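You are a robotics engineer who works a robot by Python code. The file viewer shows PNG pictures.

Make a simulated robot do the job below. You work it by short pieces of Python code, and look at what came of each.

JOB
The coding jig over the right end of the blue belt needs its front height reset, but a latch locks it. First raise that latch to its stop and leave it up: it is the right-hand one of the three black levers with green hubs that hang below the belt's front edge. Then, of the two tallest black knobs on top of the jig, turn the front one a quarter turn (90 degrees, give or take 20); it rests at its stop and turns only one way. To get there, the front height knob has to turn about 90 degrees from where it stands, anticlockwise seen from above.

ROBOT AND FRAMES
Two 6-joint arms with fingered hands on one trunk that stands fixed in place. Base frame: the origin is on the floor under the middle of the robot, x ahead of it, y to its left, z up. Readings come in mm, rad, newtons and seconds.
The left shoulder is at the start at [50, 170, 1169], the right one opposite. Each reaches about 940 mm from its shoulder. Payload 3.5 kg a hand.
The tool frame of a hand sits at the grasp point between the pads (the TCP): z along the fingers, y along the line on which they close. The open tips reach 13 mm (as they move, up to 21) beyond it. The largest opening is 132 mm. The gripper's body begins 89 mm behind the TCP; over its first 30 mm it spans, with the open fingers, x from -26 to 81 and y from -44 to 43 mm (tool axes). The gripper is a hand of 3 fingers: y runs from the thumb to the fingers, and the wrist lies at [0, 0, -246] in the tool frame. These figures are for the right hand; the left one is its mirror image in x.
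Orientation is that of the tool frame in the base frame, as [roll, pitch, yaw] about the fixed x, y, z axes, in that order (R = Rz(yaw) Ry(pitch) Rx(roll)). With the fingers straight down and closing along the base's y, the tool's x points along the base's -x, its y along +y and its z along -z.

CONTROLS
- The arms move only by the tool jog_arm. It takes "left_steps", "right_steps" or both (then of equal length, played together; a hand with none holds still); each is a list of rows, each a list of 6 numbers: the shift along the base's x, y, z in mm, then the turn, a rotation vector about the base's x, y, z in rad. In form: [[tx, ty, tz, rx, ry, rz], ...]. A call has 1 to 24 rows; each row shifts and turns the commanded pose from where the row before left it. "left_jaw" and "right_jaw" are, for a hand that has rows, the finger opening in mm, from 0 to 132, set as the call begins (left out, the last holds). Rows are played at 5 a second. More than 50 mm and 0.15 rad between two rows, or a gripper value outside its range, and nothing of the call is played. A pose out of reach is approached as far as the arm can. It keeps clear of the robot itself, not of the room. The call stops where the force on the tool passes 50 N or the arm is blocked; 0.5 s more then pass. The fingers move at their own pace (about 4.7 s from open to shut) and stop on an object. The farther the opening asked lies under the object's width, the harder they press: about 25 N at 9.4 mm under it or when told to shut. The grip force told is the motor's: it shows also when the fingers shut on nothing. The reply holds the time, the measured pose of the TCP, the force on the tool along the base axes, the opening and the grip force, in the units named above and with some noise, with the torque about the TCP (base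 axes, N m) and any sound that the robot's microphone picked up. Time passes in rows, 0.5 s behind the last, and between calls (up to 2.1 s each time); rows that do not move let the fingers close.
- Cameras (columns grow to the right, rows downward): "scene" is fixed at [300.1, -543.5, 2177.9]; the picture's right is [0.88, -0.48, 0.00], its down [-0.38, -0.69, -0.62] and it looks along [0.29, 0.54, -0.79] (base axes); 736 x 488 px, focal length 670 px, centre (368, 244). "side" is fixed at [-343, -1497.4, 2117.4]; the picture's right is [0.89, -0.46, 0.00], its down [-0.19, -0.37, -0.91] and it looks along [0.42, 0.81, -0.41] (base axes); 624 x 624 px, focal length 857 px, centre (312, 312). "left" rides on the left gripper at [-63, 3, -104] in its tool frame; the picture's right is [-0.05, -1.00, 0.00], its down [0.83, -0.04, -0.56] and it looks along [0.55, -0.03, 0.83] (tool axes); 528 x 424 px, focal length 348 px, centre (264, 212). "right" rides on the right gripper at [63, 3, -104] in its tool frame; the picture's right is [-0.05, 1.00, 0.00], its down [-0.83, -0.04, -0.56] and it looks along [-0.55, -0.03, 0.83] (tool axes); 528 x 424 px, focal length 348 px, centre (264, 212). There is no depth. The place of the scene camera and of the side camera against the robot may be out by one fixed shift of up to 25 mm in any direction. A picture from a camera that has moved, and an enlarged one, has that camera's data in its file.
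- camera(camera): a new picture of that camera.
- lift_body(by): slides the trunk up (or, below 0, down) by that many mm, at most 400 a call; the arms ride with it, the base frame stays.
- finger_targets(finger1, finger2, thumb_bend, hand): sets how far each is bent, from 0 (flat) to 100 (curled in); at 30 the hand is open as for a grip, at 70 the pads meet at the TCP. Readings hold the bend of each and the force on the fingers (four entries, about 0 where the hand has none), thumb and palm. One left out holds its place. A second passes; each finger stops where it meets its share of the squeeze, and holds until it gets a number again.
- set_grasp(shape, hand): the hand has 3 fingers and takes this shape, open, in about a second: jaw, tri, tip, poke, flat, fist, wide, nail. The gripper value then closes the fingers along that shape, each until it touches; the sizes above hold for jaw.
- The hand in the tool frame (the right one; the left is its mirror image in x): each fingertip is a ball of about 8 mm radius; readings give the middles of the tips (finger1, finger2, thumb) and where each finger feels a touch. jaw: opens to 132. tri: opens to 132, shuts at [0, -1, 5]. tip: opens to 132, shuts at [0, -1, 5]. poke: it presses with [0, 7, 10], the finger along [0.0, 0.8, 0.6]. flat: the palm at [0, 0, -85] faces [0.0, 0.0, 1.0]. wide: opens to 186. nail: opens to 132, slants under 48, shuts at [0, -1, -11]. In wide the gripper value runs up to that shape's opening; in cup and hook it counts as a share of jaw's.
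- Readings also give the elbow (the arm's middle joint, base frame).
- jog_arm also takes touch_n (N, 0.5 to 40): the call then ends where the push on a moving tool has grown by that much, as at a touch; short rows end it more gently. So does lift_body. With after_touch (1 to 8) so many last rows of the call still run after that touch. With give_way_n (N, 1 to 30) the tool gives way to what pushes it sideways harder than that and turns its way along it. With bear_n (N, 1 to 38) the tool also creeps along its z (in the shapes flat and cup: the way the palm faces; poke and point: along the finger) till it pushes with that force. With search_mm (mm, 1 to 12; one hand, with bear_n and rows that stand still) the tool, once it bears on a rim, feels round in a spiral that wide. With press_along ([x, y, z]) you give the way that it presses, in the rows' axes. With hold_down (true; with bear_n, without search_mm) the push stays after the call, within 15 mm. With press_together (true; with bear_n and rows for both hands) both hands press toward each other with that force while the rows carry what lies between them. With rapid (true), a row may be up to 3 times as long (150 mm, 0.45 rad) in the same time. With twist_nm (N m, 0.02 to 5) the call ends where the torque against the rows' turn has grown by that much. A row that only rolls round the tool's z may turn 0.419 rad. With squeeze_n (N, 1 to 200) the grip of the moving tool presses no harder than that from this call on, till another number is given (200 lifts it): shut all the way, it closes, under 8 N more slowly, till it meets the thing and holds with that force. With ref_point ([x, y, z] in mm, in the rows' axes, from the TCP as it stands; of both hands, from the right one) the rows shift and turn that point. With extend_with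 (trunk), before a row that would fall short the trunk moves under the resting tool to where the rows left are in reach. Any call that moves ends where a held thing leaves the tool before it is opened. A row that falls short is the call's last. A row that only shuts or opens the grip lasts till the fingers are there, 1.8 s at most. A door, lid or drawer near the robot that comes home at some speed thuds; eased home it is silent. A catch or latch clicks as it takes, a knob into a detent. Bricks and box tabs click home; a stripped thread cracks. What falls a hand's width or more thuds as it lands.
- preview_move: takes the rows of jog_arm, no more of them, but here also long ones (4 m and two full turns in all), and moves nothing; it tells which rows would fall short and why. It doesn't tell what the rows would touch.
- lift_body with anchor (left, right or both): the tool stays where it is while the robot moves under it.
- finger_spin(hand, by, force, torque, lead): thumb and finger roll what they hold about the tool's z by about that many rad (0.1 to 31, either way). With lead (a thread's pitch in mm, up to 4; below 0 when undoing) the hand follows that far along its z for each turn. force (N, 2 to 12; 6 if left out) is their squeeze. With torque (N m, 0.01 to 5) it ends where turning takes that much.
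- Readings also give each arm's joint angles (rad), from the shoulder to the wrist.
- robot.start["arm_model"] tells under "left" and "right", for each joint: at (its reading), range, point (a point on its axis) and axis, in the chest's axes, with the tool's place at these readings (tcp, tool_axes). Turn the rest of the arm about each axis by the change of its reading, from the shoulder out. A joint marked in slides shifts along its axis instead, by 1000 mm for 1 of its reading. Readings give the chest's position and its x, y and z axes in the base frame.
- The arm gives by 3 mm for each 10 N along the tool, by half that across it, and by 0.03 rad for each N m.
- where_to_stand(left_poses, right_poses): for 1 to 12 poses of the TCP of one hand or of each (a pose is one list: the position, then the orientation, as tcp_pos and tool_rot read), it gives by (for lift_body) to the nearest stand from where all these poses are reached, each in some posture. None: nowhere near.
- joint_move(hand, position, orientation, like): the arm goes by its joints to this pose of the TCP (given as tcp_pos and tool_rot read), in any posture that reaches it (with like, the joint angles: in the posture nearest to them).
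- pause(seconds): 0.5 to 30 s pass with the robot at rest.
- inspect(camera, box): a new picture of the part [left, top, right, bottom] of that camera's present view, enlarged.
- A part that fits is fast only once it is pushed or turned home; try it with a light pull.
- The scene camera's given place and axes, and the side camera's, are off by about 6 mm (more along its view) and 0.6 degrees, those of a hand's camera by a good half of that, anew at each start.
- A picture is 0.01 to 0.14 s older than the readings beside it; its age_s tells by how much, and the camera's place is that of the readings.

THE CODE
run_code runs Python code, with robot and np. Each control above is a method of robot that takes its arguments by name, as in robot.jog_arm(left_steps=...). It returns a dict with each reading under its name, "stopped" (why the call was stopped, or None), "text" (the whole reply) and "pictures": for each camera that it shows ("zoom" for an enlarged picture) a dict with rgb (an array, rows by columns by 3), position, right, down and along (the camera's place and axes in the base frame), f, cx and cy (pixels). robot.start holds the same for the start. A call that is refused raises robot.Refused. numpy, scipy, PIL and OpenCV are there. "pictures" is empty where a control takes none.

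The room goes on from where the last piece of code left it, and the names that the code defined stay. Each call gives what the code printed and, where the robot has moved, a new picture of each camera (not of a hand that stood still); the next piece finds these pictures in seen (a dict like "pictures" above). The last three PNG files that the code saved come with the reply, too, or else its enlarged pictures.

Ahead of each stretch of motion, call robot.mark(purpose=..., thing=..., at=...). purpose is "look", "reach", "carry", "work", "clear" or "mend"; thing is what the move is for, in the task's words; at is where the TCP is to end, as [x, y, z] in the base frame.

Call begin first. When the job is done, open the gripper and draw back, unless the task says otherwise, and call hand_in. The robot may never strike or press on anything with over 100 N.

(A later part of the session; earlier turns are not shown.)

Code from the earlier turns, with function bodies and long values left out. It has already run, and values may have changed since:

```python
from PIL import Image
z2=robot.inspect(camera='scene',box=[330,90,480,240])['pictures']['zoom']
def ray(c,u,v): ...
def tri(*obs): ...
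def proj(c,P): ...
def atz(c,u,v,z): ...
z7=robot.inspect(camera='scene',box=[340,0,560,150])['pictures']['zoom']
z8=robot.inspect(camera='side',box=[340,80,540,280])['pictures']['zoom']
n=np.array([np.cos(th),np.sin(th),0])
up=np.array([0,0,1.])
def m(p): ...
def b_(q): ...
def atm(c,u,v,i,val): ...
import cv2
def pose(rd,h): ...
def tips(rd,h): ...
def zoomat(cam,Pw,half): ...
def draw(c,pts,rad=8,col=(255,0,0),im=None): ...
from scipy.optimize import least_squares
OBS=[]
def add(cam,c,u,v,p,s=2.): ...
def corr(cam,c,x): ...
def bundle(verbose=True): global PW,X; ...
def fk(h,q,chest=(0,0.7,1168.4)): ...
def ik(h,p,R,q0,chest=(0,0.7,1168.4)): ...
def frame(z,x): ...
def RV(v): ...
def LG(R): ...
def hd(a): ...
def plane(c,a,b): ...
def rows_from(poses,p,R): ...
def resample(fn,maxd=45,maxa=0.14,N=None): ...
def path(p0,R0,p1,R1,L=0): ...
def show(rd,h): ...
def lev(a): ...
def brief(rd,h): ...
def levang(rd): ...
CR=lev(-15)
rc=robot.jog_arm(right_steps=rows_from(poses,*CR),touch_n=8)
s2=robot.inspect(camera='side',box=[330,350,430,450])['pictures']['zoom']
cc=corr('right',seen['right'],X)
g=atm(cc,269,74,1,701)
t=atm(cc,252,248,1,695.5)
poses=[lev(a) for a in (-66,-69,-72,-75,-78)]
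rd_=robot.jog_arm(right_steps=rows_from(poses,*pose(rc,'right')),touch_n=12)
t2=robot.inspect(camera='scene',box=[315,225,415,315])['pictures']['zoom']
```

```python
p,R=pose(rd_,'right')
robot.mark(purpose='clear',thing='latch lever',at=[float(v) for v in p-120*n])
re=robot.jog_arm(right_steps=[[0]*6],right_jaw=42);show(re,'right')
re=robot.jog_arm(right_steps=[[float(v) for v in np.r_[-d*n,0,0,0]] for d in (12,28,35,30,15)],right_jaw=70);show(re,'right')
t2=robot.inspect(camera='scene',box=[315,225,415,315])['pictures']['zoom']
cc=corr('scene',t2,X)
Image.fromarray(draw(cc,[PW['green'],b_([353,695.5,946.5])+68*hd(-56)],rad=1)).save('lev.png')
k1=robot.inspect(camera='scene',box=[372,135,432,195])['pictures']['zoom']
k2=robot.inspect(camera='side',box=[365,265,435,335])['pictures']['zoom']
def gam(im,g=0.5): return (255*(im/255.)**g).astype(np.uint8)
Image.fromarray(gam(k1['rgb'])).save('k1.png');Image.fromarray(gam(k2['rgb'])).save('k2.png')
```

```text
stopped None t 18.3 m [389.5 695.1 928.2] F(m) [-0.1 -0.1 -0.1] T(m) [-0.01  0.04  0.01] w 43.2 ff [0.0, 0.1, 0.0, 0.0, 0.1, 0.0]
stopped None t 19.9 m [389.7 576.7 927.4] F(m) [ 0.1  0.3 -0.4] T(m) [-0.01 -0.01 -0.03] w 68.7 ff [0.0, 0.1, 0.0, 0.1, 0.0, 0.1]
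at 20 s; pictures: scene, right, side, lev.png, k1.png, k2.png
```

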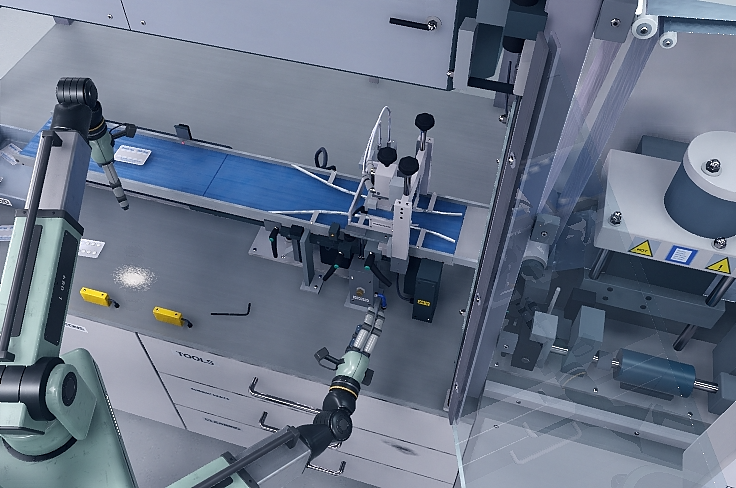

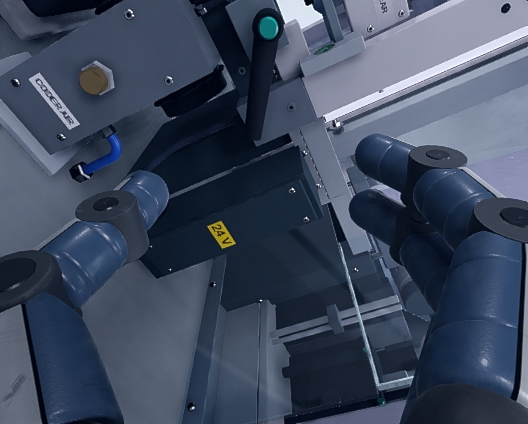

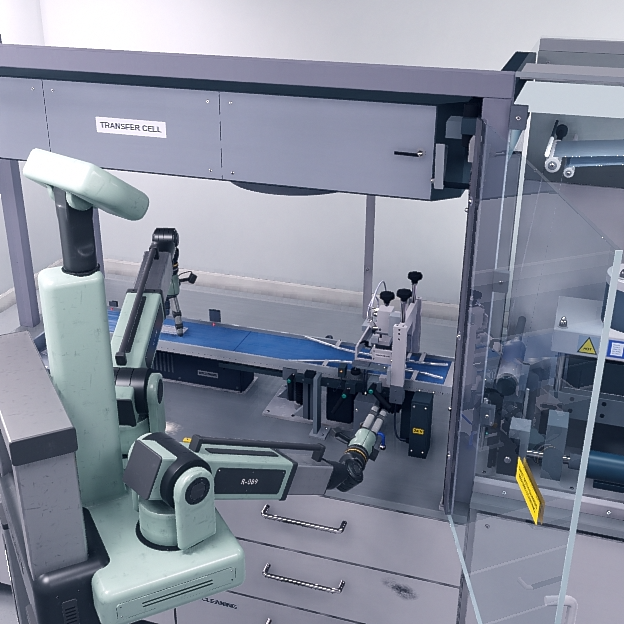

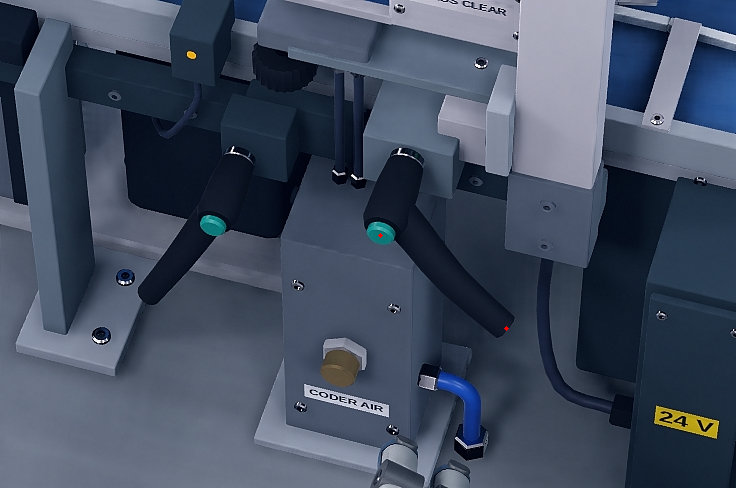

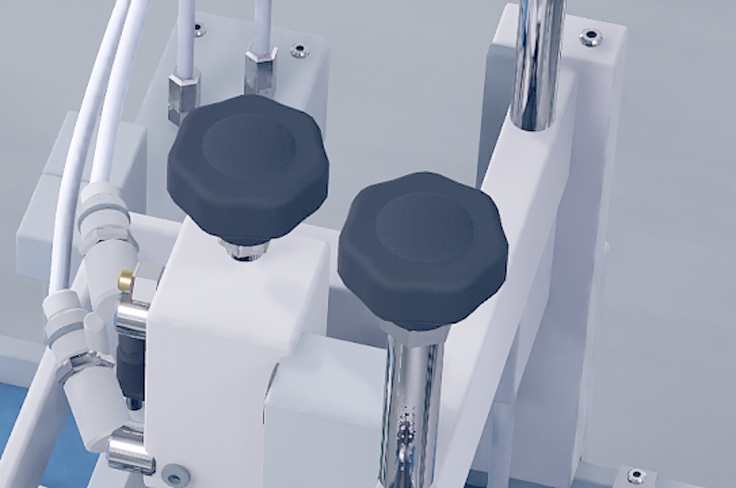

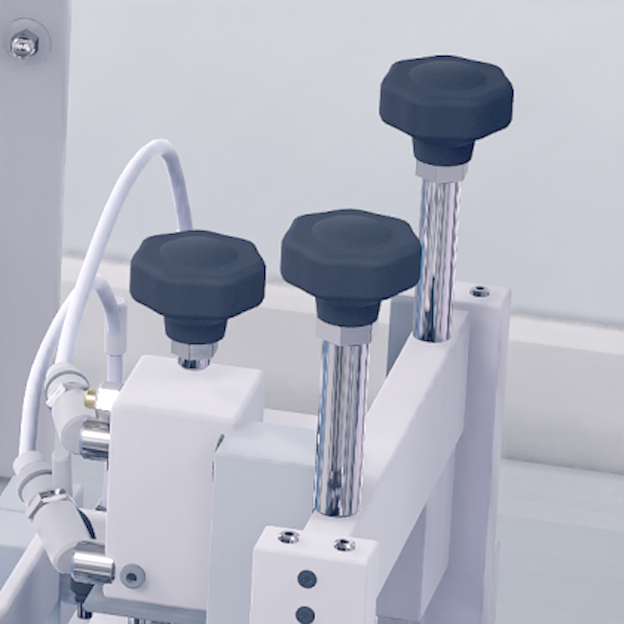

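```python
OBS[:]=[o for o in OBS if not(isinstance(o[4],str) and o[4] in('kf','km'))]
add('scene',k1,425,224,'kf',3);add('side',k2,351,231,'kf',3)
add('scene',k1,249,146,'km',3);add('side',k2,198,252,'km',3)
add('scene',k1,591,37,'rs',2);add('side',k2,480,290,'rs',2)
add('scene',k1,175,476,'bs',2);add('side',k2,131,576,'bs',2)
add('scene',z2,349,365,'ps1',1);add('side',k2,288,536,'ps1',2)
add('scene',z2,375,371,'ps2',1);add('side',k2,344,544,'ps2',2)
add('scene',k1,126,281,'brass2',2);add('side',k2,90,400,'brass2',2)
add('scene',k1,102,186,'fit',4);add('side',k2,65,368,'fit',4)
bundle(False)
for k in ('kf','km','kr','rs','bs','ps1','ps2','brass2','fit'): print(k,PW[k].round(1),m(PW[k]))
print('tube apex',m(tri((corr('scene',z2,X),306,55),(corr('side',k2,X),160,146))[0]))
cs=corr('side',seen['side'],X)
print('housing',m(tri((corr('scene',z7,X),359,290),(corr('side',z8,X),283,373))[0]),[atm(cs,290,196,1,v) for v in (700,800,900)])
K=PW['kf']-[0,0,9]
E=np.radians(26)
def kn(az,back=0):
    a=np.radians(az);z=np.array([np.cos(a)*np.cos(E),np.sin(a)*np.cos(E),-np.sin(E)]);return K-(5+back)*z,frame(z,-up)
pl,Rl=pose(re,'left');q=np.array(re['left_joint angles'])
AZ0=-41
pk,Rk=kn(AZ0,75)
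w0=pl-246*Rl[:,2];w1=pk-246*Rk[:,2];w=LG(Rk@Rl.T)
def fnk(t):
    s=1-(1-t)**1.7;R=RV(w*s)@Rl;return w0+(w1-w0)*t+246*R[:,2],R
poses=resample(fnk,maxd=42)
HL=np.array([[x,y,z] for x in(-28,28) for y in(-65,65) for z in(13,-60)]+[[-85,20,-104],[-85,-20,-104],[-85,0,-130]])
for p,R in poses:
    q,ok=ik('left',p,R,q);H=p+HL@R.T;print(m(p),q.round(2),ok,'nmax',(H@n).max().round(),'z',H[:,2].min().round(),'wrist',m(p-246*R[:,2]))
for az in np.linspace(AZ0,AZ0+98,8):
    q,ok=ik('left',*kn(az),q);print(round(az),q.round(3),ok,m(fk('left',q)[2][5]))
print(robot.preview_move(left_steps=rows_from(poses[2::3]+[kn(AZ0,75)]+[kn(a) for a in np.linspace(AZ0,AZ0+98,10)],pl,Rl))['text'])
```

```text
kf [ 847.6  266.  1219.3] [ 415.4  785.3 1219.3]
km [ 841.   339.9 1185.1] [ 358.7  833.2 1185.1]
kr [ 942.9  360.1 1218.6] [ 416.9  919.2 1218.6]
rs [ 973.1  378.8 1130.7] [ 425.2  953.8 1130.7]
bs [ 813.3  326.9 1086.3] [ 348.1  804.4 1086.3]
ps1 [ 819.2  249.4 1132. ] [ 406.8  753.5 1132. ]
ps2 [ 831.1  237.1 1132. ] [ 424.   753.1 1132. ]
brass2 [ 814.2  356.3 1134. ] [ 328.1  826.  1134. ]
fit [ 830.2  398.3 1124.7] [ 309.9  867.1 1124.7]
tube apex [ 303.2 1027.1 1135.8]
housing [ 490.1  667.6 1512.9] [array([ 126.3,  700. , 1477.9]), array([  91.4,  800. , 1445.4]), array([  56.5,  900. , 1412.9])]
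[-187.   690.3 1085.7] [ 1.02  1.86  0.    0.14  0.1  -1.85  0.52] True nmax 758.0 z 1068.0 wrist [-208.   681.4 1330.7]
[-148.7  702.2 1090. ] [ 0.99  1.86  0.    0.14  0.19 -1.83  0.53] True nmax 771.0 z 1069.0 wrist [-190.6  685.8 1331.8]
[-110.3  713.  1096.2] [ 0.96  1.86  0.    0.15  0.28 -1.81  0.53] True nmax 783.0 z 1072.0 wrist [-172.9  690.4 1333.1]
[ -71.9  722.5 1104.3] [ 0.92  1.87  0.    0.15  0.36 -1.78  0.54] True nmax 794.0 z 1077.0 wrist [-154.6  695.1 1334.3]
[ -33.6  730.9 1114. ] [ 0.89  1.87  0.    0.15  0.45 -1.75  0.54] True nmax 802.0 z 1084.0 wrist [-135.8  699.9 1335.6]
[   4.4  738.2 1125.2] [ 0.85  1.87  0.    0.15  0.53 -1.72  0.53] True nmax 810.0 z 1093.0 wrist [-116.3  704.9 1336.9]
[  42.3  744.4 1137.7] [ 0.81  1.87  0.    0.16  0.61 -1.69  0.53] True nmax 816.0 z 1105.0 wrist [ -96.   710.2 1338.3]
[  79.9  749.7 1151.4] [ 0.77  1.87  0.    0.17  0.68 -1.65  0.52] True nmax 821.0 z 1117.0 wrist [ -74.6  715.6 1339.7]
[ 117.3  754.1 1166. ] [ 0.73  1.87  0.    0.17  0.75 -1.61  0.51] True nmax 825.0 z 1132.0 wrist [ -52.2  721.4 1341.3]
[ 154.5  757.9 1181.2] [ 0.69  1.86  0.    0.18  0.82 -1.57  0.49] True nmax 828.0 z 1147.0 wrist [ -28.4  727.5 1342.9]
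[ 191.6  761.3 1196.6] [ 0.65  1.86  0.    0.19  0.88 -1.53  0.47] True nmax 831.0 z 1163.0 wrist [  -2.9  734.1 1344.6]
[ 228.9  764.6 1211.7] [ 0.61  1.86  0.    0.2   0.93 -1.49  0.46] True nmax 833.0 z 1178.0 wrist [  24.5  741.1 1346.5]
[ 266.5  768.4 1225.9] [ 0.56  1.86  0.    0.21  0.98 -1.45  0.44] True nmax 836.0 z 1194.0 wrist [  54.2  748.7 1348.5]
[ 304.7  773.2 1237.9] [ 0.51  1.85  0.    0.23  1.01 -1.41  0.43] True nmax 840.0 z 1207.0 wrist [  86.7  757.1 1350.8]
[ 343.6  780.7 1245.4] [ 0.46  1.85  0.    0.25  1.02 -1.36  0.43] True nmax 847.0 z 1215.0 wrist [ 123.   766.4 1353.2]
-41 [ 0.371  1.792  0.     0.27   0.993 -1.254  0.43 ] True [ 190.   770.7 1320.5]
-27 [ 0.321  1.807  0.     0.227  0.84  -1.035  0.634] True [ 200.2  716.6 1320.5]
-13 [ 0.249  1.819  0.     0.195  0.586 -0.841  0.933] True [ 223.2  666.6 1320.5]
1 [ 0.16   1.826  0.     0.179  0.194 -0.723  1.362] True [ 257.6  623.6 1320.4]
15 [ 0.065  1.825  0.     0.18  -0.265 -0.734  1.858] True [ 301.4  590.3 1320.4]
29 [-0.022  1.818  0.     0.199 -0.635 -0.869  2.266] True [ 351.9  568.5 1320.4]
43 [-0.091  1.805  0.     0.233 -0.87  -1.069  2.546] True [ 406.3  559.6 1320.4]
57 [-0.138  1.789  0.     0.278 -1.01  -1.29   2.739] True [ 461.1  564.1 1320.4]
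every row is in reach
left fingertips at the last pose, as now bent (base frame): [[789.0, 310.0, 1222.0], [783.0, 301.0, 1200.0], [911.0, 224.0, 1212.0]]
at 20 s; pictures: scene, side
```

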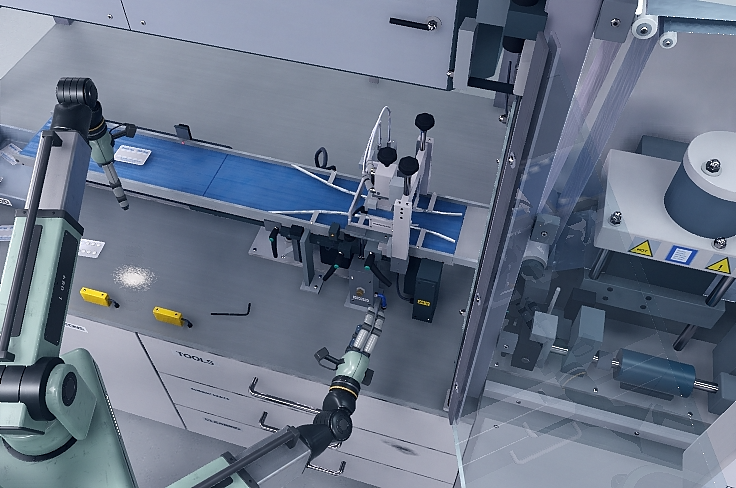

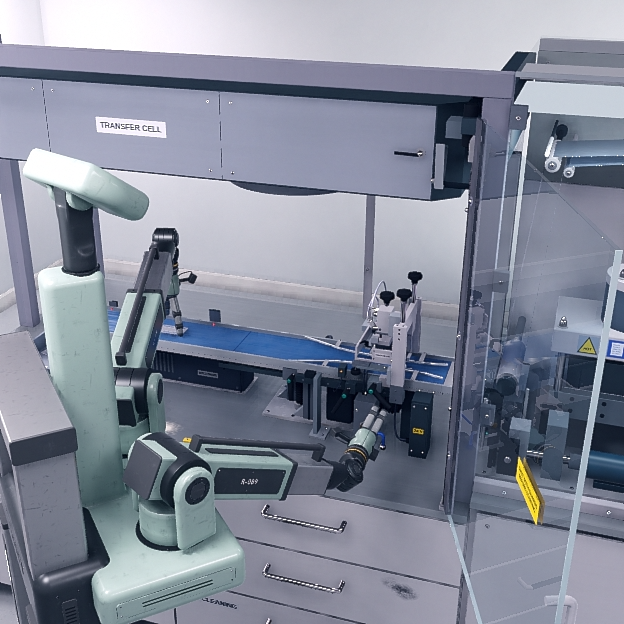

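```python
robot.mark(purpose='reach',thing='front height knob',at=[float(v) for v in pk])
rf=robot.jog_arm(left_steps=rows_from(poses,pl,Rl),left_jaw=70);CL=(pk,Rk);show(rf,'left');print(m(pk))
h2=robot.inspect(camera='left',box=[130,40,400,300])['pictures']['zoom']
k3=robot.inspect(camera='scene',box=[345,115,435,205])['pictures']['zoom']
k4=robot.inspect(camera='side',box=[345,255,435,345])['pictures']['zoom']
T2=tips(rf,'left')
for nm,cam,c in (('h2','left',h2),('k3','scene',k3),('k4','side',k4)):
    cc=corr(cam,c,X);im=draw(cc,T2,im=gam(c['rgb'],.6));im=draw(cc,[PW[k] for k in ('kf','km','ps1','ps2','rs')],rad=.5,col=(0,255,0),im=im);Image.fromarray(im).save(nm+'.png')
    print(nm,[proj(cc,t).round() for t in T2])
```

```text
stopped None t 23.5 m [ 345.7  781.9 1244.6] F(m) [ 0.4 -0.2  0.1] T(m) [ 0.01 -0.   -0.01] w 68.9 ff [0.1, 0.0, 0.0, 0.0, 0.0, 0.1]
[ 343.6  780.7 1245.4]
h2 [array([ 59., 189.]), array([ 72., 287.]), array([462., 260.])]
k3 [array([335.,  83.]), array([307., 121.]), array([273., 268.])]
k4 [array([279., 109.]), array([250., 157.]), array([226., 219.])]
at 23 s; pictures: scene, left, side, h2.png, k3.png, k4.png
```

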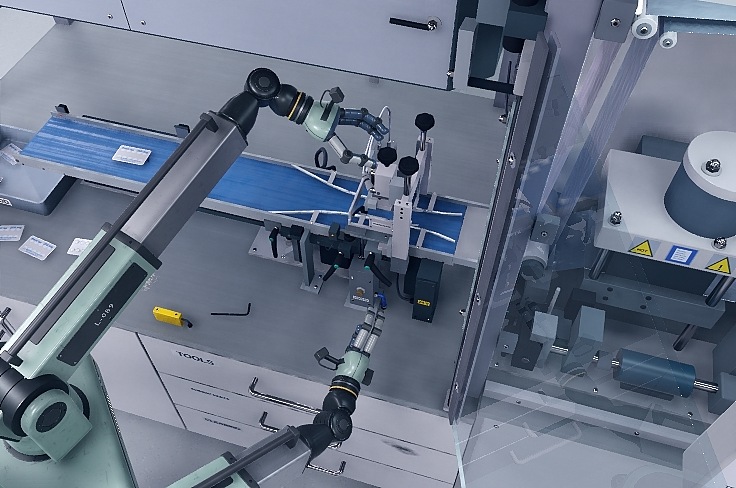

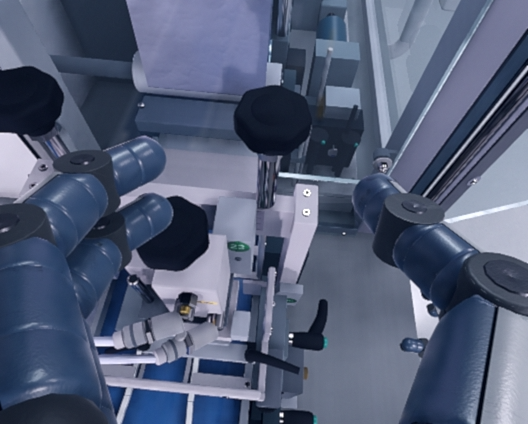

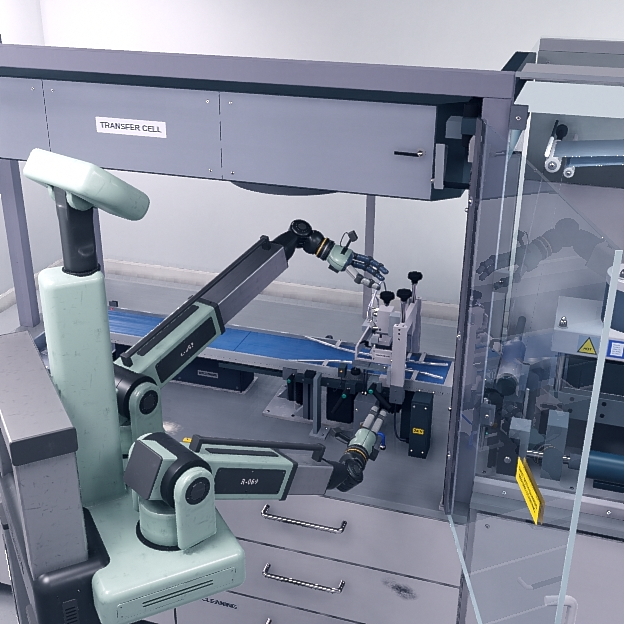

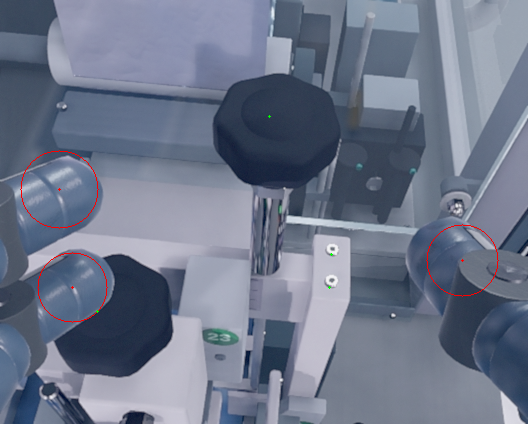

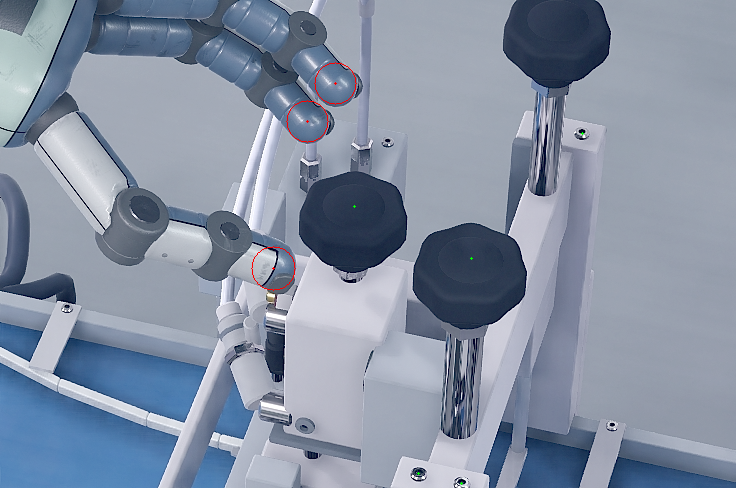

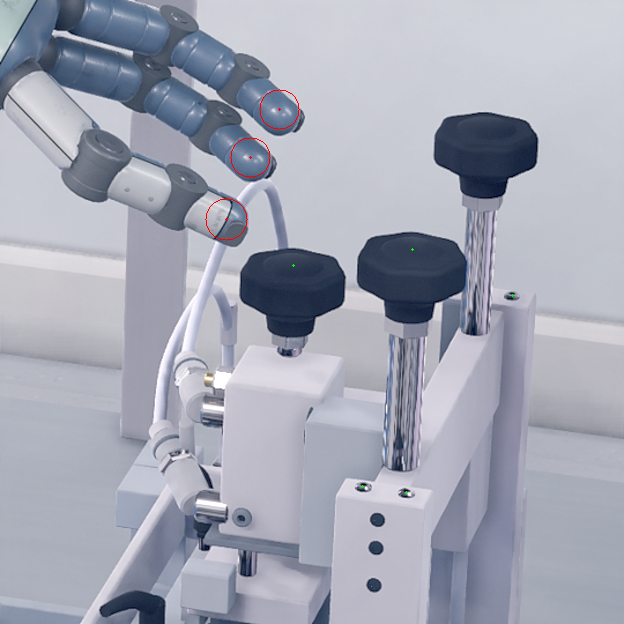

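```python
add('left',h2,331,281,'ps1',1.5);add('left',h2,332,249,'ps2',1.5);add('left',h2,278,106,'kf',3)
for uv,t in zip(((336,85),(308,122),(274,269)),T2): add('scene',k3,*uv,t,3)
for uv,t in zip(((281,112),(251,159),(226,221)),T2): add('side',k4,*uv,t,3)
bundle(False)
for k in ('kf','km','ps1','ps2','green'): print(k,PW[k].round(1),m(PW[k]))
h3=robot.inspect(camera='left',box=[215,70,331,180])['pictures']['zoom']
from scipy.ndimage import map_coordinates,gaussian_filter
def outline(c,C,thr=55):
    g=gaussian_filter(c['rgb'].astype(float).mean(2),1);u0,v0=proj(c,C);Rp=21*c['f']/((C-c['position'])@c['along']);out=[]
    for a in np.radians(np.arange(0,360,3)):
        rr=np.arange(.45*Rp,1.25*Rp,.25);val=map_coordinates(g,[v0+rr*np.sin(a),u0+rr*np.cos(a)],order=1)
        i=np.argmax(val>thr)
        if i>0:
            j=min(len(val)-1,i+12);mid=(val[max(0,i-12)]+val[j])/2;k=max(0,i-12)+np.argmax(val[max(0,i-12):j+1]>=mid)
            out.append([u0+rr[k]*np.cos(a),v0+rr[k]*np.sin(a)])
    return np.array(out)
def projN(c,Pn):
    d=Pn-c['position'];z=d@c['along'];return np.c_[c['cx']+c['f']*(d@c['right'])/z,c['cy']+c['f']*(d@c['down'])/z]
def rings(x):
    ph=np.linspace(0,2*np.pi,211)[:-1];rho=x[4]+x[5]*np.cos(7*(ph-x[3]))
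    return [np.c_[x[0]+s*rho*np.cos(ph),x[1]+s*rho*np.sin(ph),np.full(len(ph),x[2]+dz)] for s,dz in ((1,-x[6]),(1,0),(1,x[6]),(.9,x[6]+x[7]),(.9,-x[6]-x[7]))]
def resid(x,c,o):
    c0=proj(c,x[:3]);d=o-c0;a=np.arctan2(d[:,1],d[:,0]);best=0
    for R_ in rings(x):
        q=projN(c,R_)-c0;best=np.maximum(best,np.interp(a,np.arctan2(q[:,1],q[:,0]),np.hypot(*q.T),period=2*np.pi))
    return (np.hypot(*d.T)-best)*((x[:3]-c['position'])@c['along'])/c['f']
def fitknob(cs,x0,free):
    os_=[outline(c,x0[:3]) for c in cs];best=None
    for ph in np.radians(np.arange(0,51,10)):
        xx=x0.copy();xx[3]=ph
        def f(y):
            x=xx.copy();x[free]=y;return np.concatenate([resid(x,c,o) for c,o in zip(cs,os_)])
        s=least_squares(f,xx[free],loss='cauchy',f_scale=.3)
        x=xx.copy();x[free]=s.x
        if x[5]>0 and (best is None or s.cost<best[0]): best=(s.cost,x)
    return best[1],best[0],os_
cs=[corr('scene',k1,X),corr('side',k2,X),corr('left',h3,X)]
KX,cost,os_=fitknob(cs,np.r_[PW['kf']-[0,0,9],0,20.5,.8,4,2],list(range(8)))
print(KX.round(2),m(KX[:3]),np.degrees(KX[3])%(360/7),cost)
def over(c,x,o):
    im=np.ascontiguousarray(gam(c['rgb']))
    for p in o: cv2.circle(im,tuple(int(round(v)) for v in p),1,(0,255,0),-1)
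    for R_ in rings(x)[0:3:2]: cv2.polylines(im,[projN(c,R_).round().astype(np.int32)],True,(255,0,0),1)
    return im
for i,(c,o) in enumerate(zip(cs,os_)): Image.fromarray(over(c,KX,o)).save(f'fit{i}.png')
```

```text
kf [ 846.3  264.5 1221.3] [ 415.5  783.3 1221.3]
km [ 840.6  339.5 1186.1] [ 358.7  832.6 1186.1]
ps1 [ 818.8  249.  1133. ] [ 406.9  752.9 1133. ]
ps2 [ 830.9  237.  1132.7] [ 423.9  752.9 1132.7]
green [743.7 250.2 946.9] [352.6 700.9 946.9]
[ 846.47  264.9  1212.33    0.13   20.77    0.63    3.98    3.67] [ 415.3  783.7 1212.3] 7.608713067812667 24.571067658455487
at 23 s; pictures: fit0.png, fit1.png, fit2.png
```

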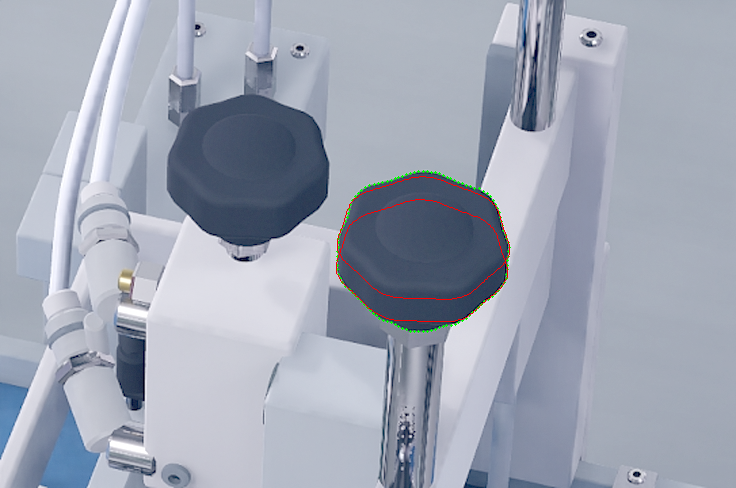

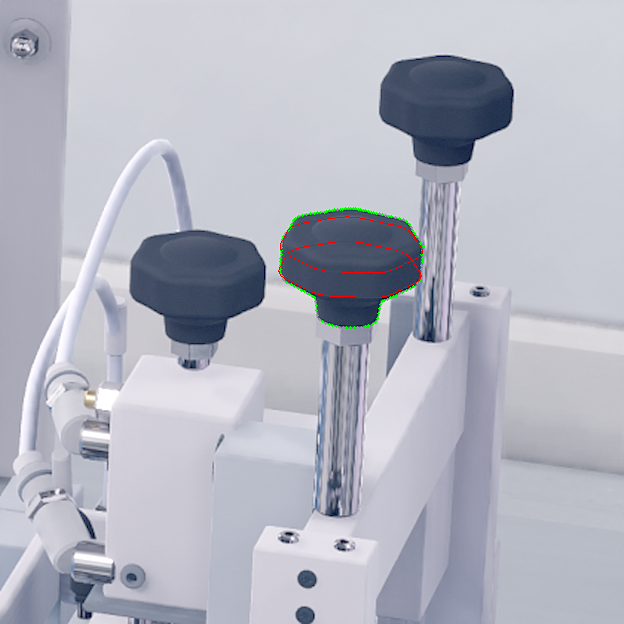

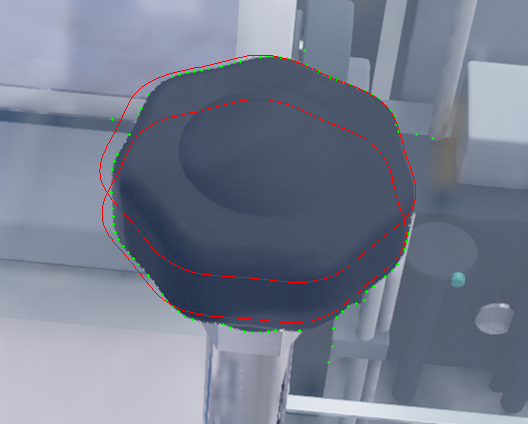

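```python
K=np.array([846.2,264.2,1212.0])
pg,Rg=kn(AZ0)
P0=pose(rf,'left');P0=((P0[0]*2+pk)/3,Rk)
fn=path(*P0,pg,Rg);poses=[fn(t) for t in (.25,.55,.78,.92,1)]
robot.mark(purpose='reach',thing='front height knob',at=[float(v) for v in pg])
rg=robot.jog_arm(left_steps=rows_from(poses,*P0));CL=(pg,Rg);show(rg,'left');print(m(pg))
if rg['stopped'] is None and np.linalg.norm(rg['left_contact_force'])<3:
    rg=robot.jog_arm(left_steps=[[0]*6],left_jaw=0,squeeze_n=24);show(rg,'left');brief(rg,'left')
    p,R=pose(rg,'left');print('tips-K',[(t-K).round(1) for t in tips(rg,'left')]);print('K in tool',R.T@(K-p))
h4=robot.inspect(camera='left',box=[130,80,400,300])['pictures']['zoom']
k5=robot.inspect(camera='scene',box=[372,135,432,195])['pictures']['zoom']
k6=robot.inspect(camera='side',box=[365,265,435,335])['pictures']['zoom']
for nm,c in (('h4',h4),('k5',k5),('k6',k6)): Image.fromarray(gam(c['rgb'],.6)).save(nm+'.png')
```

```text
stopped None t 25.4 m [ 410.   781.4 1214.1] F(m) [ 0.   0.1 -0.1] T(m) [-0.03 -0.06  0.03] w 68.9 ff [0.0, 0.1, 0.0, 0.0, 0.1, 0.0]
[ 411.2  782.7 1214.2]
stopped None t 27.8 m [ 411.7  779.2 1214.6] F(m) [ 1.4 -0.7  0.4] T(m) [-0.23 -0.06  0.07] w 33.7 ff [11.4, 8.9, 0.0, 0.0, 20.0, 0.0]
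time_s: 27.8
left_tcp_pos: [840.7, 264.3, 1214.6]
left_tool_rot: [-3.128, 1.116, 2.439]
left_contact_force: [0.5, -1.5, 0.4]
left_mean force: [0.17, -0.25, 0.11]
left_torque: [-0.2, 0.12, 0.07]
left_width: 33.7
left_finger_force: 24.4
left_shape: jaw
left_bend: [60.0, 64.0, 59.0]
left_finger forces: [11.4, 8.9, 0.0, 0.0, 20.0, 0.0]
left_fingertips: [[-11.9, 24.2, 5.2], [11.7, 18.6, 3.8], [-0.2, -25.9, 3.6]]
left_touch: [[-11.9, 19.5, 3.9], [7.5, 20.4, 1.0], [0.3, -21.1, 3.2]]
left_joint angles: [0.367, 1.798, 0.0, 0.267, 0.99, -1.253, 0.443]
left_elbow: [584.1, 375.9, 1300.4]
left joints allow a turn about the tool's z of: [3.316, -2.443]
tips-K [array([17.9, 11.9, 10.9]), array([ 5.3, 15.2, -9.7]), array([-20. , -21.6,   1.4])]
K in tool [0.46348013 3.54501971 4.92321251]
at 28 s; pictures: scene, left, side, h4.png, k5.png, k6.png
```

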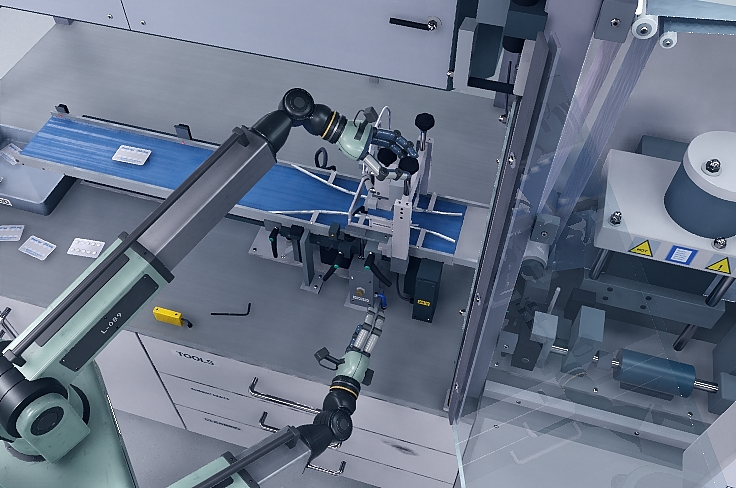

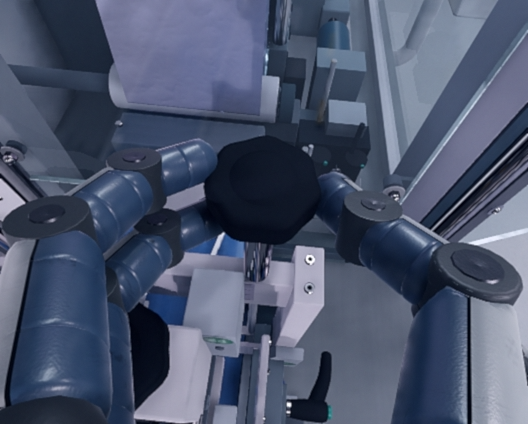

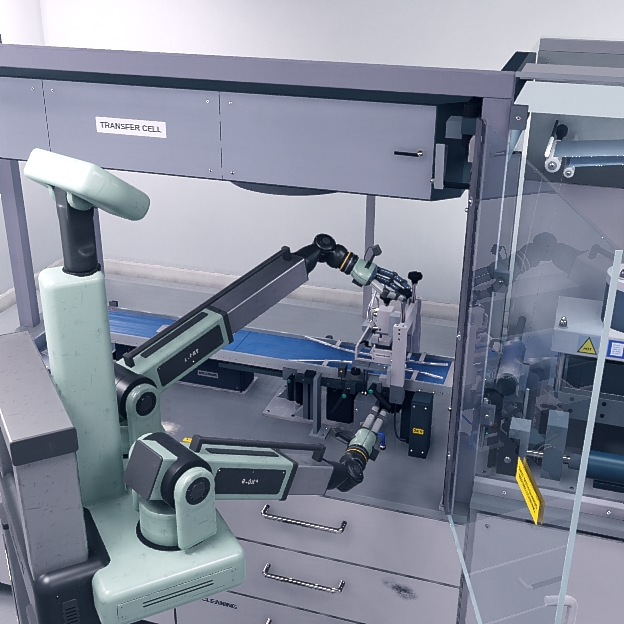

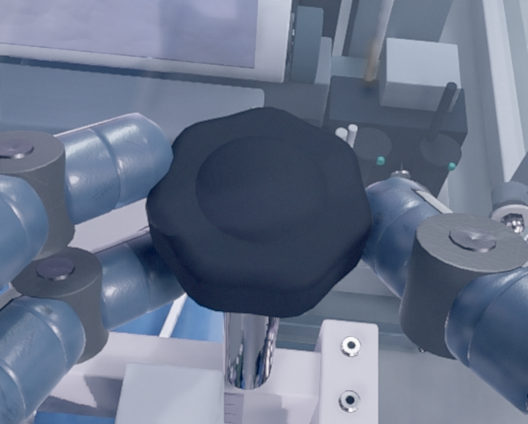

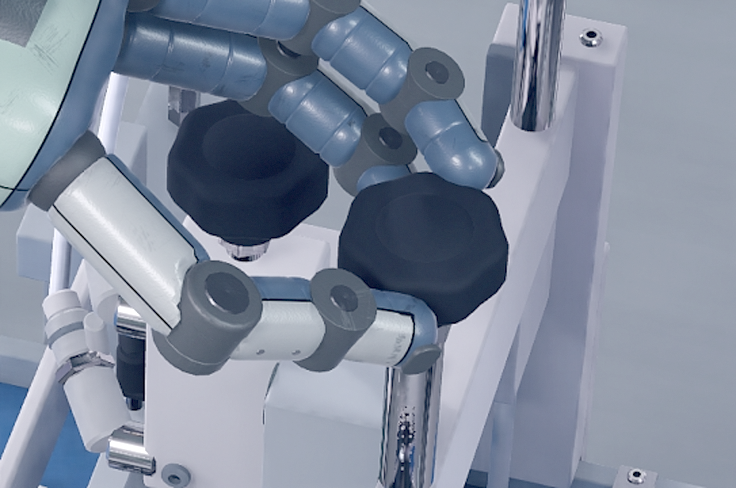

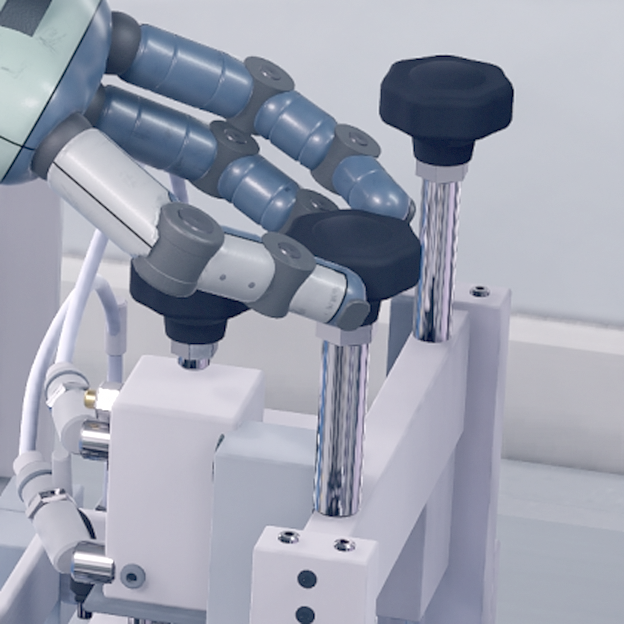

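```python
rr_=robot.inspect(camera='left',box=[130,80,400,300]);h4=rr_['pictures']['zoom'];print([k for k in rr_ if 'tcp' in k])
p,R=pose(rg,'left')
print('cam in tool',R.T@(h4['position']-p))
for c in (h4,corr('left',h4,X)):
    x0=KX.copy();x0[:3]=p+R@np.array([0,0,5.])
    x,cost,o=fitknob([c],x0,[0,1,2,3]);print(x[:3].round(1),(R.T@(x[:3]-p)).round(1),np.degrees(x[3])%(360/7),cost)
Image.fromarray(over(c,x,o[0])).save('f.png')
for t in rg['left_touch']: print((p+R@np.array(t)).round(1),np.linalg.norm((p+R@np.array(t)-K)[:2]).round(1))
add('left',h4,350,346,'ps2',1.5);add('left',h4,349,401,'ps1',1.5);add('left',h4,263,185,'kf',3);bundle(False)
for k in ('kf','ps1','ps2'): print(k,PW[k].round(1),m(PW[k]))
print(X[21:].round(3),(R.T@(PW['kf']-[0,0,9]-p)).round(1))
```

```text
[]
cam in tool [ -63.20340218    5.83144418 -102.12215338]
[ 848.9  261.2 1210.1] [0.4 3.1 9.4] 7.229177111414863 5.710519558920481
[ 847.8  262.5 1209.5] [1.7 3.4 8.1] 7.149198471667231 6.480221244062846
[ 860.1  273.3 1223.5] 16.6
[ 852.2  281.2 1207.3] 18.1
[ 828.9  246.6 1213.1] 24.7
kf [ 846.2  264.5 1221.2] [ 415.4  783.3 1221.2]
ps1 [ 818.8  248.9 1132.9] [ 406.9  752.9 1132.9]
ps2 [ 831.   236.9 1132.7] [ 424.   752.9 1132.7]
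[-0.814  1.863 -3.235 -0.002  0.     0.   ] [0.3 3.8 4.6]
at 28 s; pictures: f.png
```

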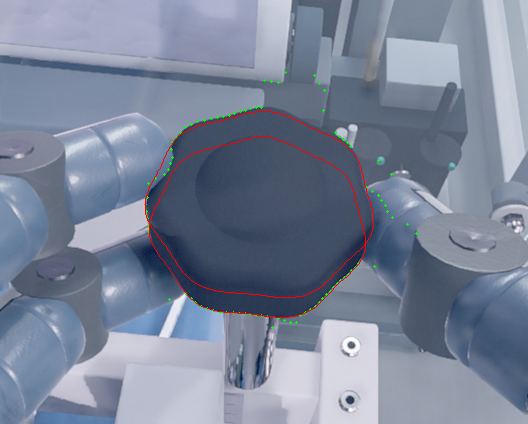

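```python
robot.mark(purpose='work',thing='front height knob',at=[float(v) for v in kn(AZ0+92)[0]])
def azim(rd): z=pose(rd,'left')[1][:,2];return np.degrees(np.arctan2(z[1],z[0]))
def knobphase(tag='f'):
    c=corr('left',robot.inspect(camera='left',box=[130,80,400,300])['pictures']['zoom'],X)
    x,cost,o=fitknob([c],KX.copy(),[0,1,2,3]);Image.fromarray(over(c,x,o[0])).save(tag+'.png')
    print('knob',x[:3].round(1),'turned (mod 51.4)',(np.degrees(x[3])-7.4)%(360/7),cost)
poses=[kn(AZ0+a) for a in (2,6,11,17,23,29,35)]
rh=robot.jog_arm(left_steps=rows_from(poses,*CL),twist_nm=0.7);brief(rh,'left');show(rh,'left');print('hand turned',azim(rh)-AZ0)
if rh['stopped'] is None: CL=poses[-1]
knobphase()
k6=robot.inspect(camera='side',box=[365,265,435,335])['pictures']['zoom'];Image.fromarray(gam(k6['rgb'],.6)).save('k6.png')
```

```text
time_s: 29.9
left_tcp_pos: [841.4, 263.4, 1214.5]
left_tool_rot: [-3.124, 1.115, 3.052]
left_contact_force: [-0.9, -3.7, 0.2]
left_torque: [-0.2, 0.04, -0.1]
left_width: 33.5
left_finger_force: 24.1
left_shape: jaw
left_bend: [60.0, 64.0, 59.0]
left_finger forces: [11.8, 10.8, 0.1, 0.1, 21.3, 0.0]
left_fingertips: [[-11.9, 24.2, 5.2], [12.5, 17.6, 4.1], [-0.3, -25.9, 3.1]]
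left_touch: [[-10.4, 18.6, 3.3], [7.2, 19.1, 1.1], [-0.8, -20.4, 3.3]]
left_joint angles: [0.202, 1.829, 0.0, 0.183, 0.405, -0.777, 1.141]
left_elbow: [525.3, 266.4, 1296.7]
left joints allow a turn about the tool's z of: [4.014, -1.745]
stopped None t 29.9 m [ 412.8  779.1 1214.5] F(m) [ 2.  -3.3  0.2] T(m) [-0.17 -0.11 -0.1 ] w 33.5 ff [11.8, 10.8, 0.1, 0.1, 21.3, 0.0]
hand turned 34.74415787248243
knob [ 845.5  264.3 1211. ] turned (mod 51.4) 32.948654791072585 4.020857333343733
at 30 s; pictures: scene, left, side, f.png, k6.png
```

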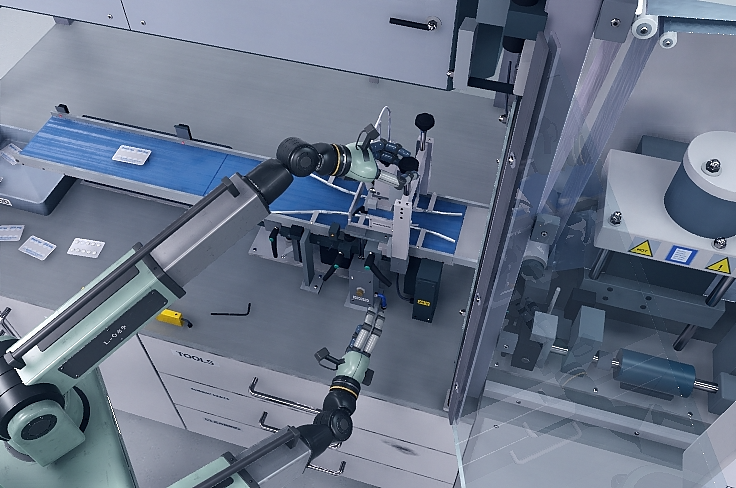

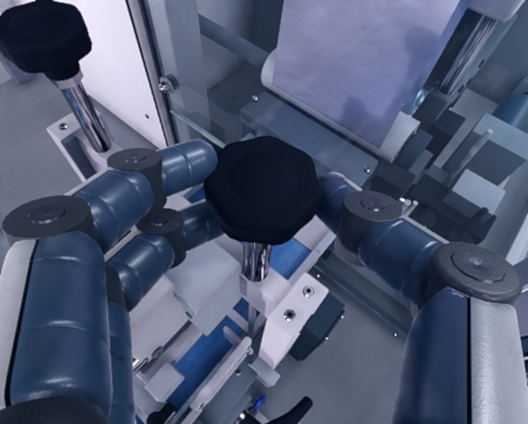

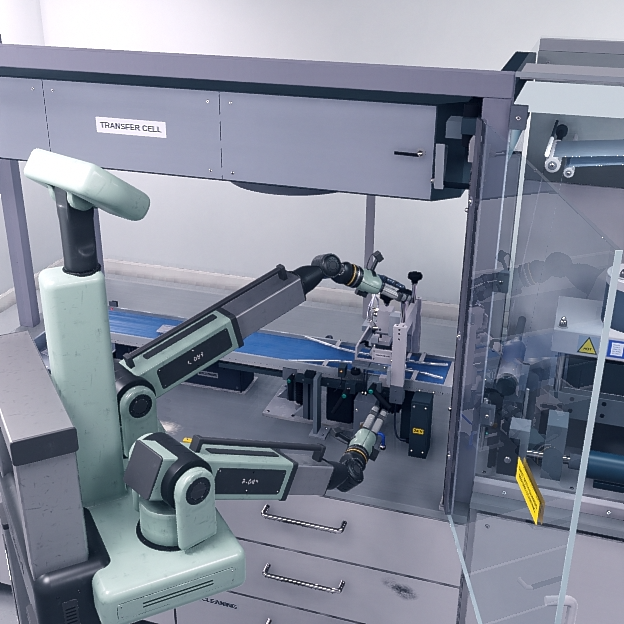

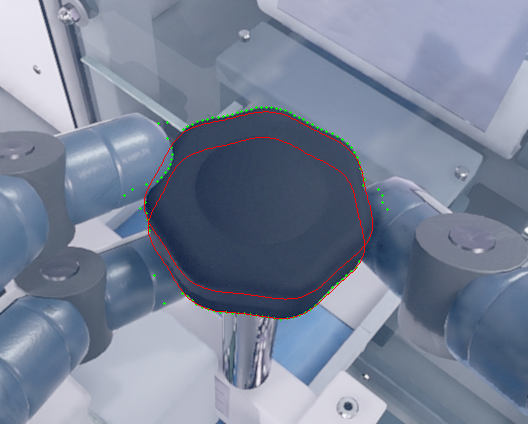

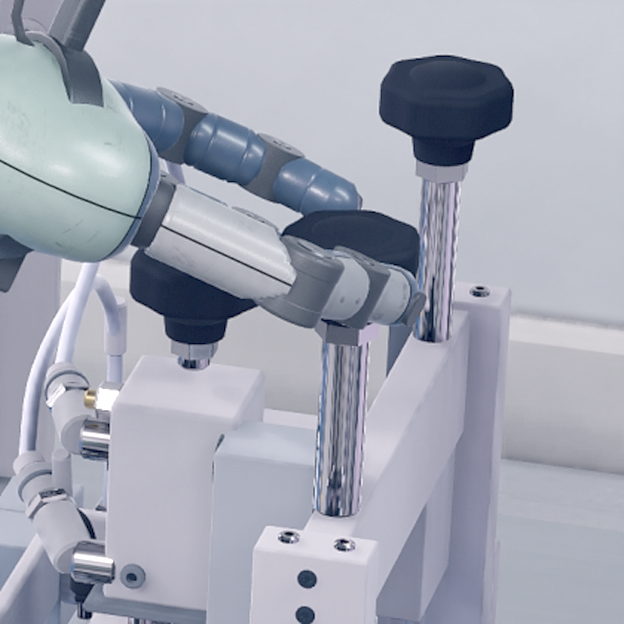

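```python
As=(39,45,51,57,63,69,75,81,86,90,92.5)
poses=[(kn(AZ0+a)[0]+np.array([0,-1.,0])*(a-35)/57.5,kn(AZ0+a)[1]) for a in As]
ri=robot.jog_arm(left_steps=rows_from(poses,*CL),twist_nm=0.7);brief(ri,'left');show(ri,'left');print('hand turned',azim(ri)-AZ0)
if ri['stopped'] is None: CL=poses[-1]
knobphase()
```

```text
time_s: 33.0
left_tcp_pos: [843.6, 260.6, 1213.8]
left_tool_rot: [-3.128, 1.115, -2.234]
left_contact_force: [0.8, -0.4, 0.5]
left_torque: [-0.11, -0.2, -0.03]
left_width: 33.3
left_finger_force: 23.8
left_shape: jaw
left_bend: [60.0, 64.0, 59.0]
left_finger forces: [14.3, 10.5, 0.1, 0.0, 20.5, 0.0]
left_fingertips: [[-11.9, 25.1, 4.8], [12.2, 18.7, 3.5], [-0.3, -25.9, 3.1]]
left_touch: [[-11.1, 19.8, 4.1], [7.0, 20.1, -0.3], [0.1, -20.1, 2.3]]
left_joint angles: [-0.127, 1.801, 0.0, 0.257, -0.96, -1.204, 2.67]
left_elbow: [607.4, 97.0, 1299.2]
left joints allow a turn about the tool's z of: [5.585, -0.349]
stopped None t 33.0 m [ 416.3  778.6 1213.8] F(m) [0.8 0.3 0.5] T(m) [ 0.06 -0.22 -0.03] w 33.3 ff [14.3, 10.5, 0.1, 0.0, 20.5, 0.0]
hand turned 92.13389278370263
knob [ 844.7  263.3 1211.6] turned (mod 51.4) 38.60980256041928 3.3739162196883523
at 33 s; pictures: scene, left, side, f.png
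```

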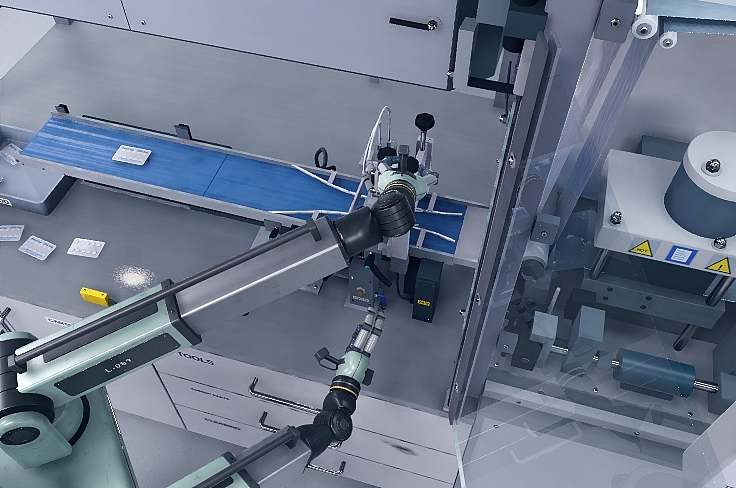

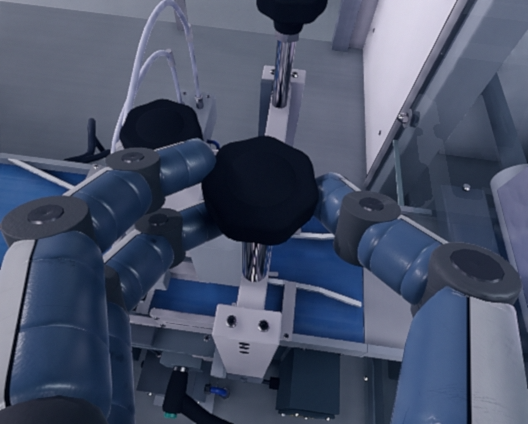

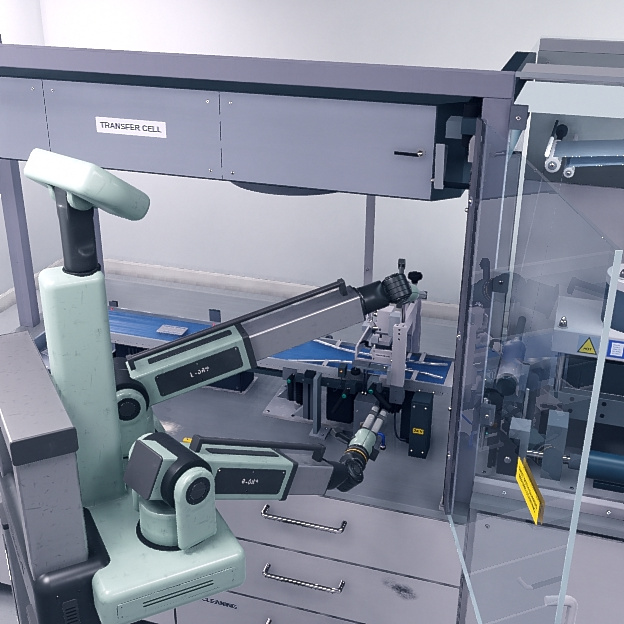

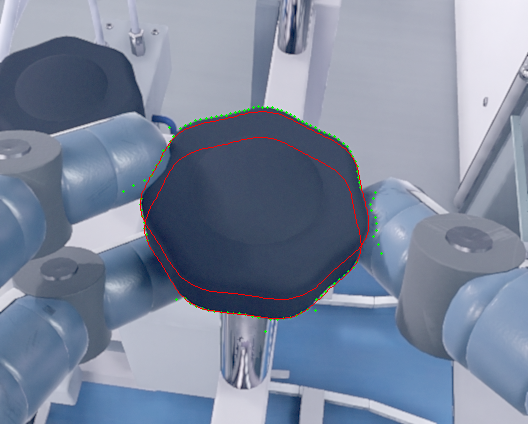

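```python
p,R=CL;zt=R[:,2]
robot.mark(purpose='clear',thing='front height knob',at=[float(v) for v in p-140*zt])
rj=robot.jog_arm(left_steps=[[0]*6],left_jaw=70);show(rj,'left')
if rj['left_width']>60:
    rj=robot.jog_arm(left_steps=[[float(v) for v in np.r_[-d*zt,0,0,0]] for d in (14,32,40,36,18)],left_jaw=100);show(rj,'left')
c=corr('left',robot.inspect(camera='left',box=[200,10,330,130])['pictures']['zoom'],X)
x,cost,o=fitknob([c],KX.copy(),[0,1,2,3]);Image.fromarray(over(c,x,o[0])).save('f.png')
print('knob',x[:3].round(1),'turned',360/7+(np.degrees(x[3])-7.4)%(360/7),cost)
c=corr('side',robot.inspect(camera='side',box=[315,350,425,460])['pictures']['zoom'],X)
Image.fromarray(draw(c,[PW['green'],PW['mtip'],b_([353,695.5,946.5])+68*hd(-56)],rad=1)).save('lev.png')
```

```text
stopped None t 34.7 m [ 417.2  775.9 1216.1] F(m) [0.1 0.1 0.1] T(m) [0.01 0.01 0.04] w 69.5 ff [0.1, 0.1, 0.1, 0.1, 0.0, 0.1]
stopped None t 36.3 m [ 431.5  653.1 1279.3] F(m) [ 0.1 -0.8 -0.7] T(m) [-0.01 -0.04  0.  ] w 98.4 ff [0.0, 0.0, 0.0, 0.0, 0.0, 0.1]
knob [ 843.3  263.6 1209.5] turned 89.39506590307515 3.2296593130478057
at 36 s; pictures: scene, left, side, f.png, lev.png
```

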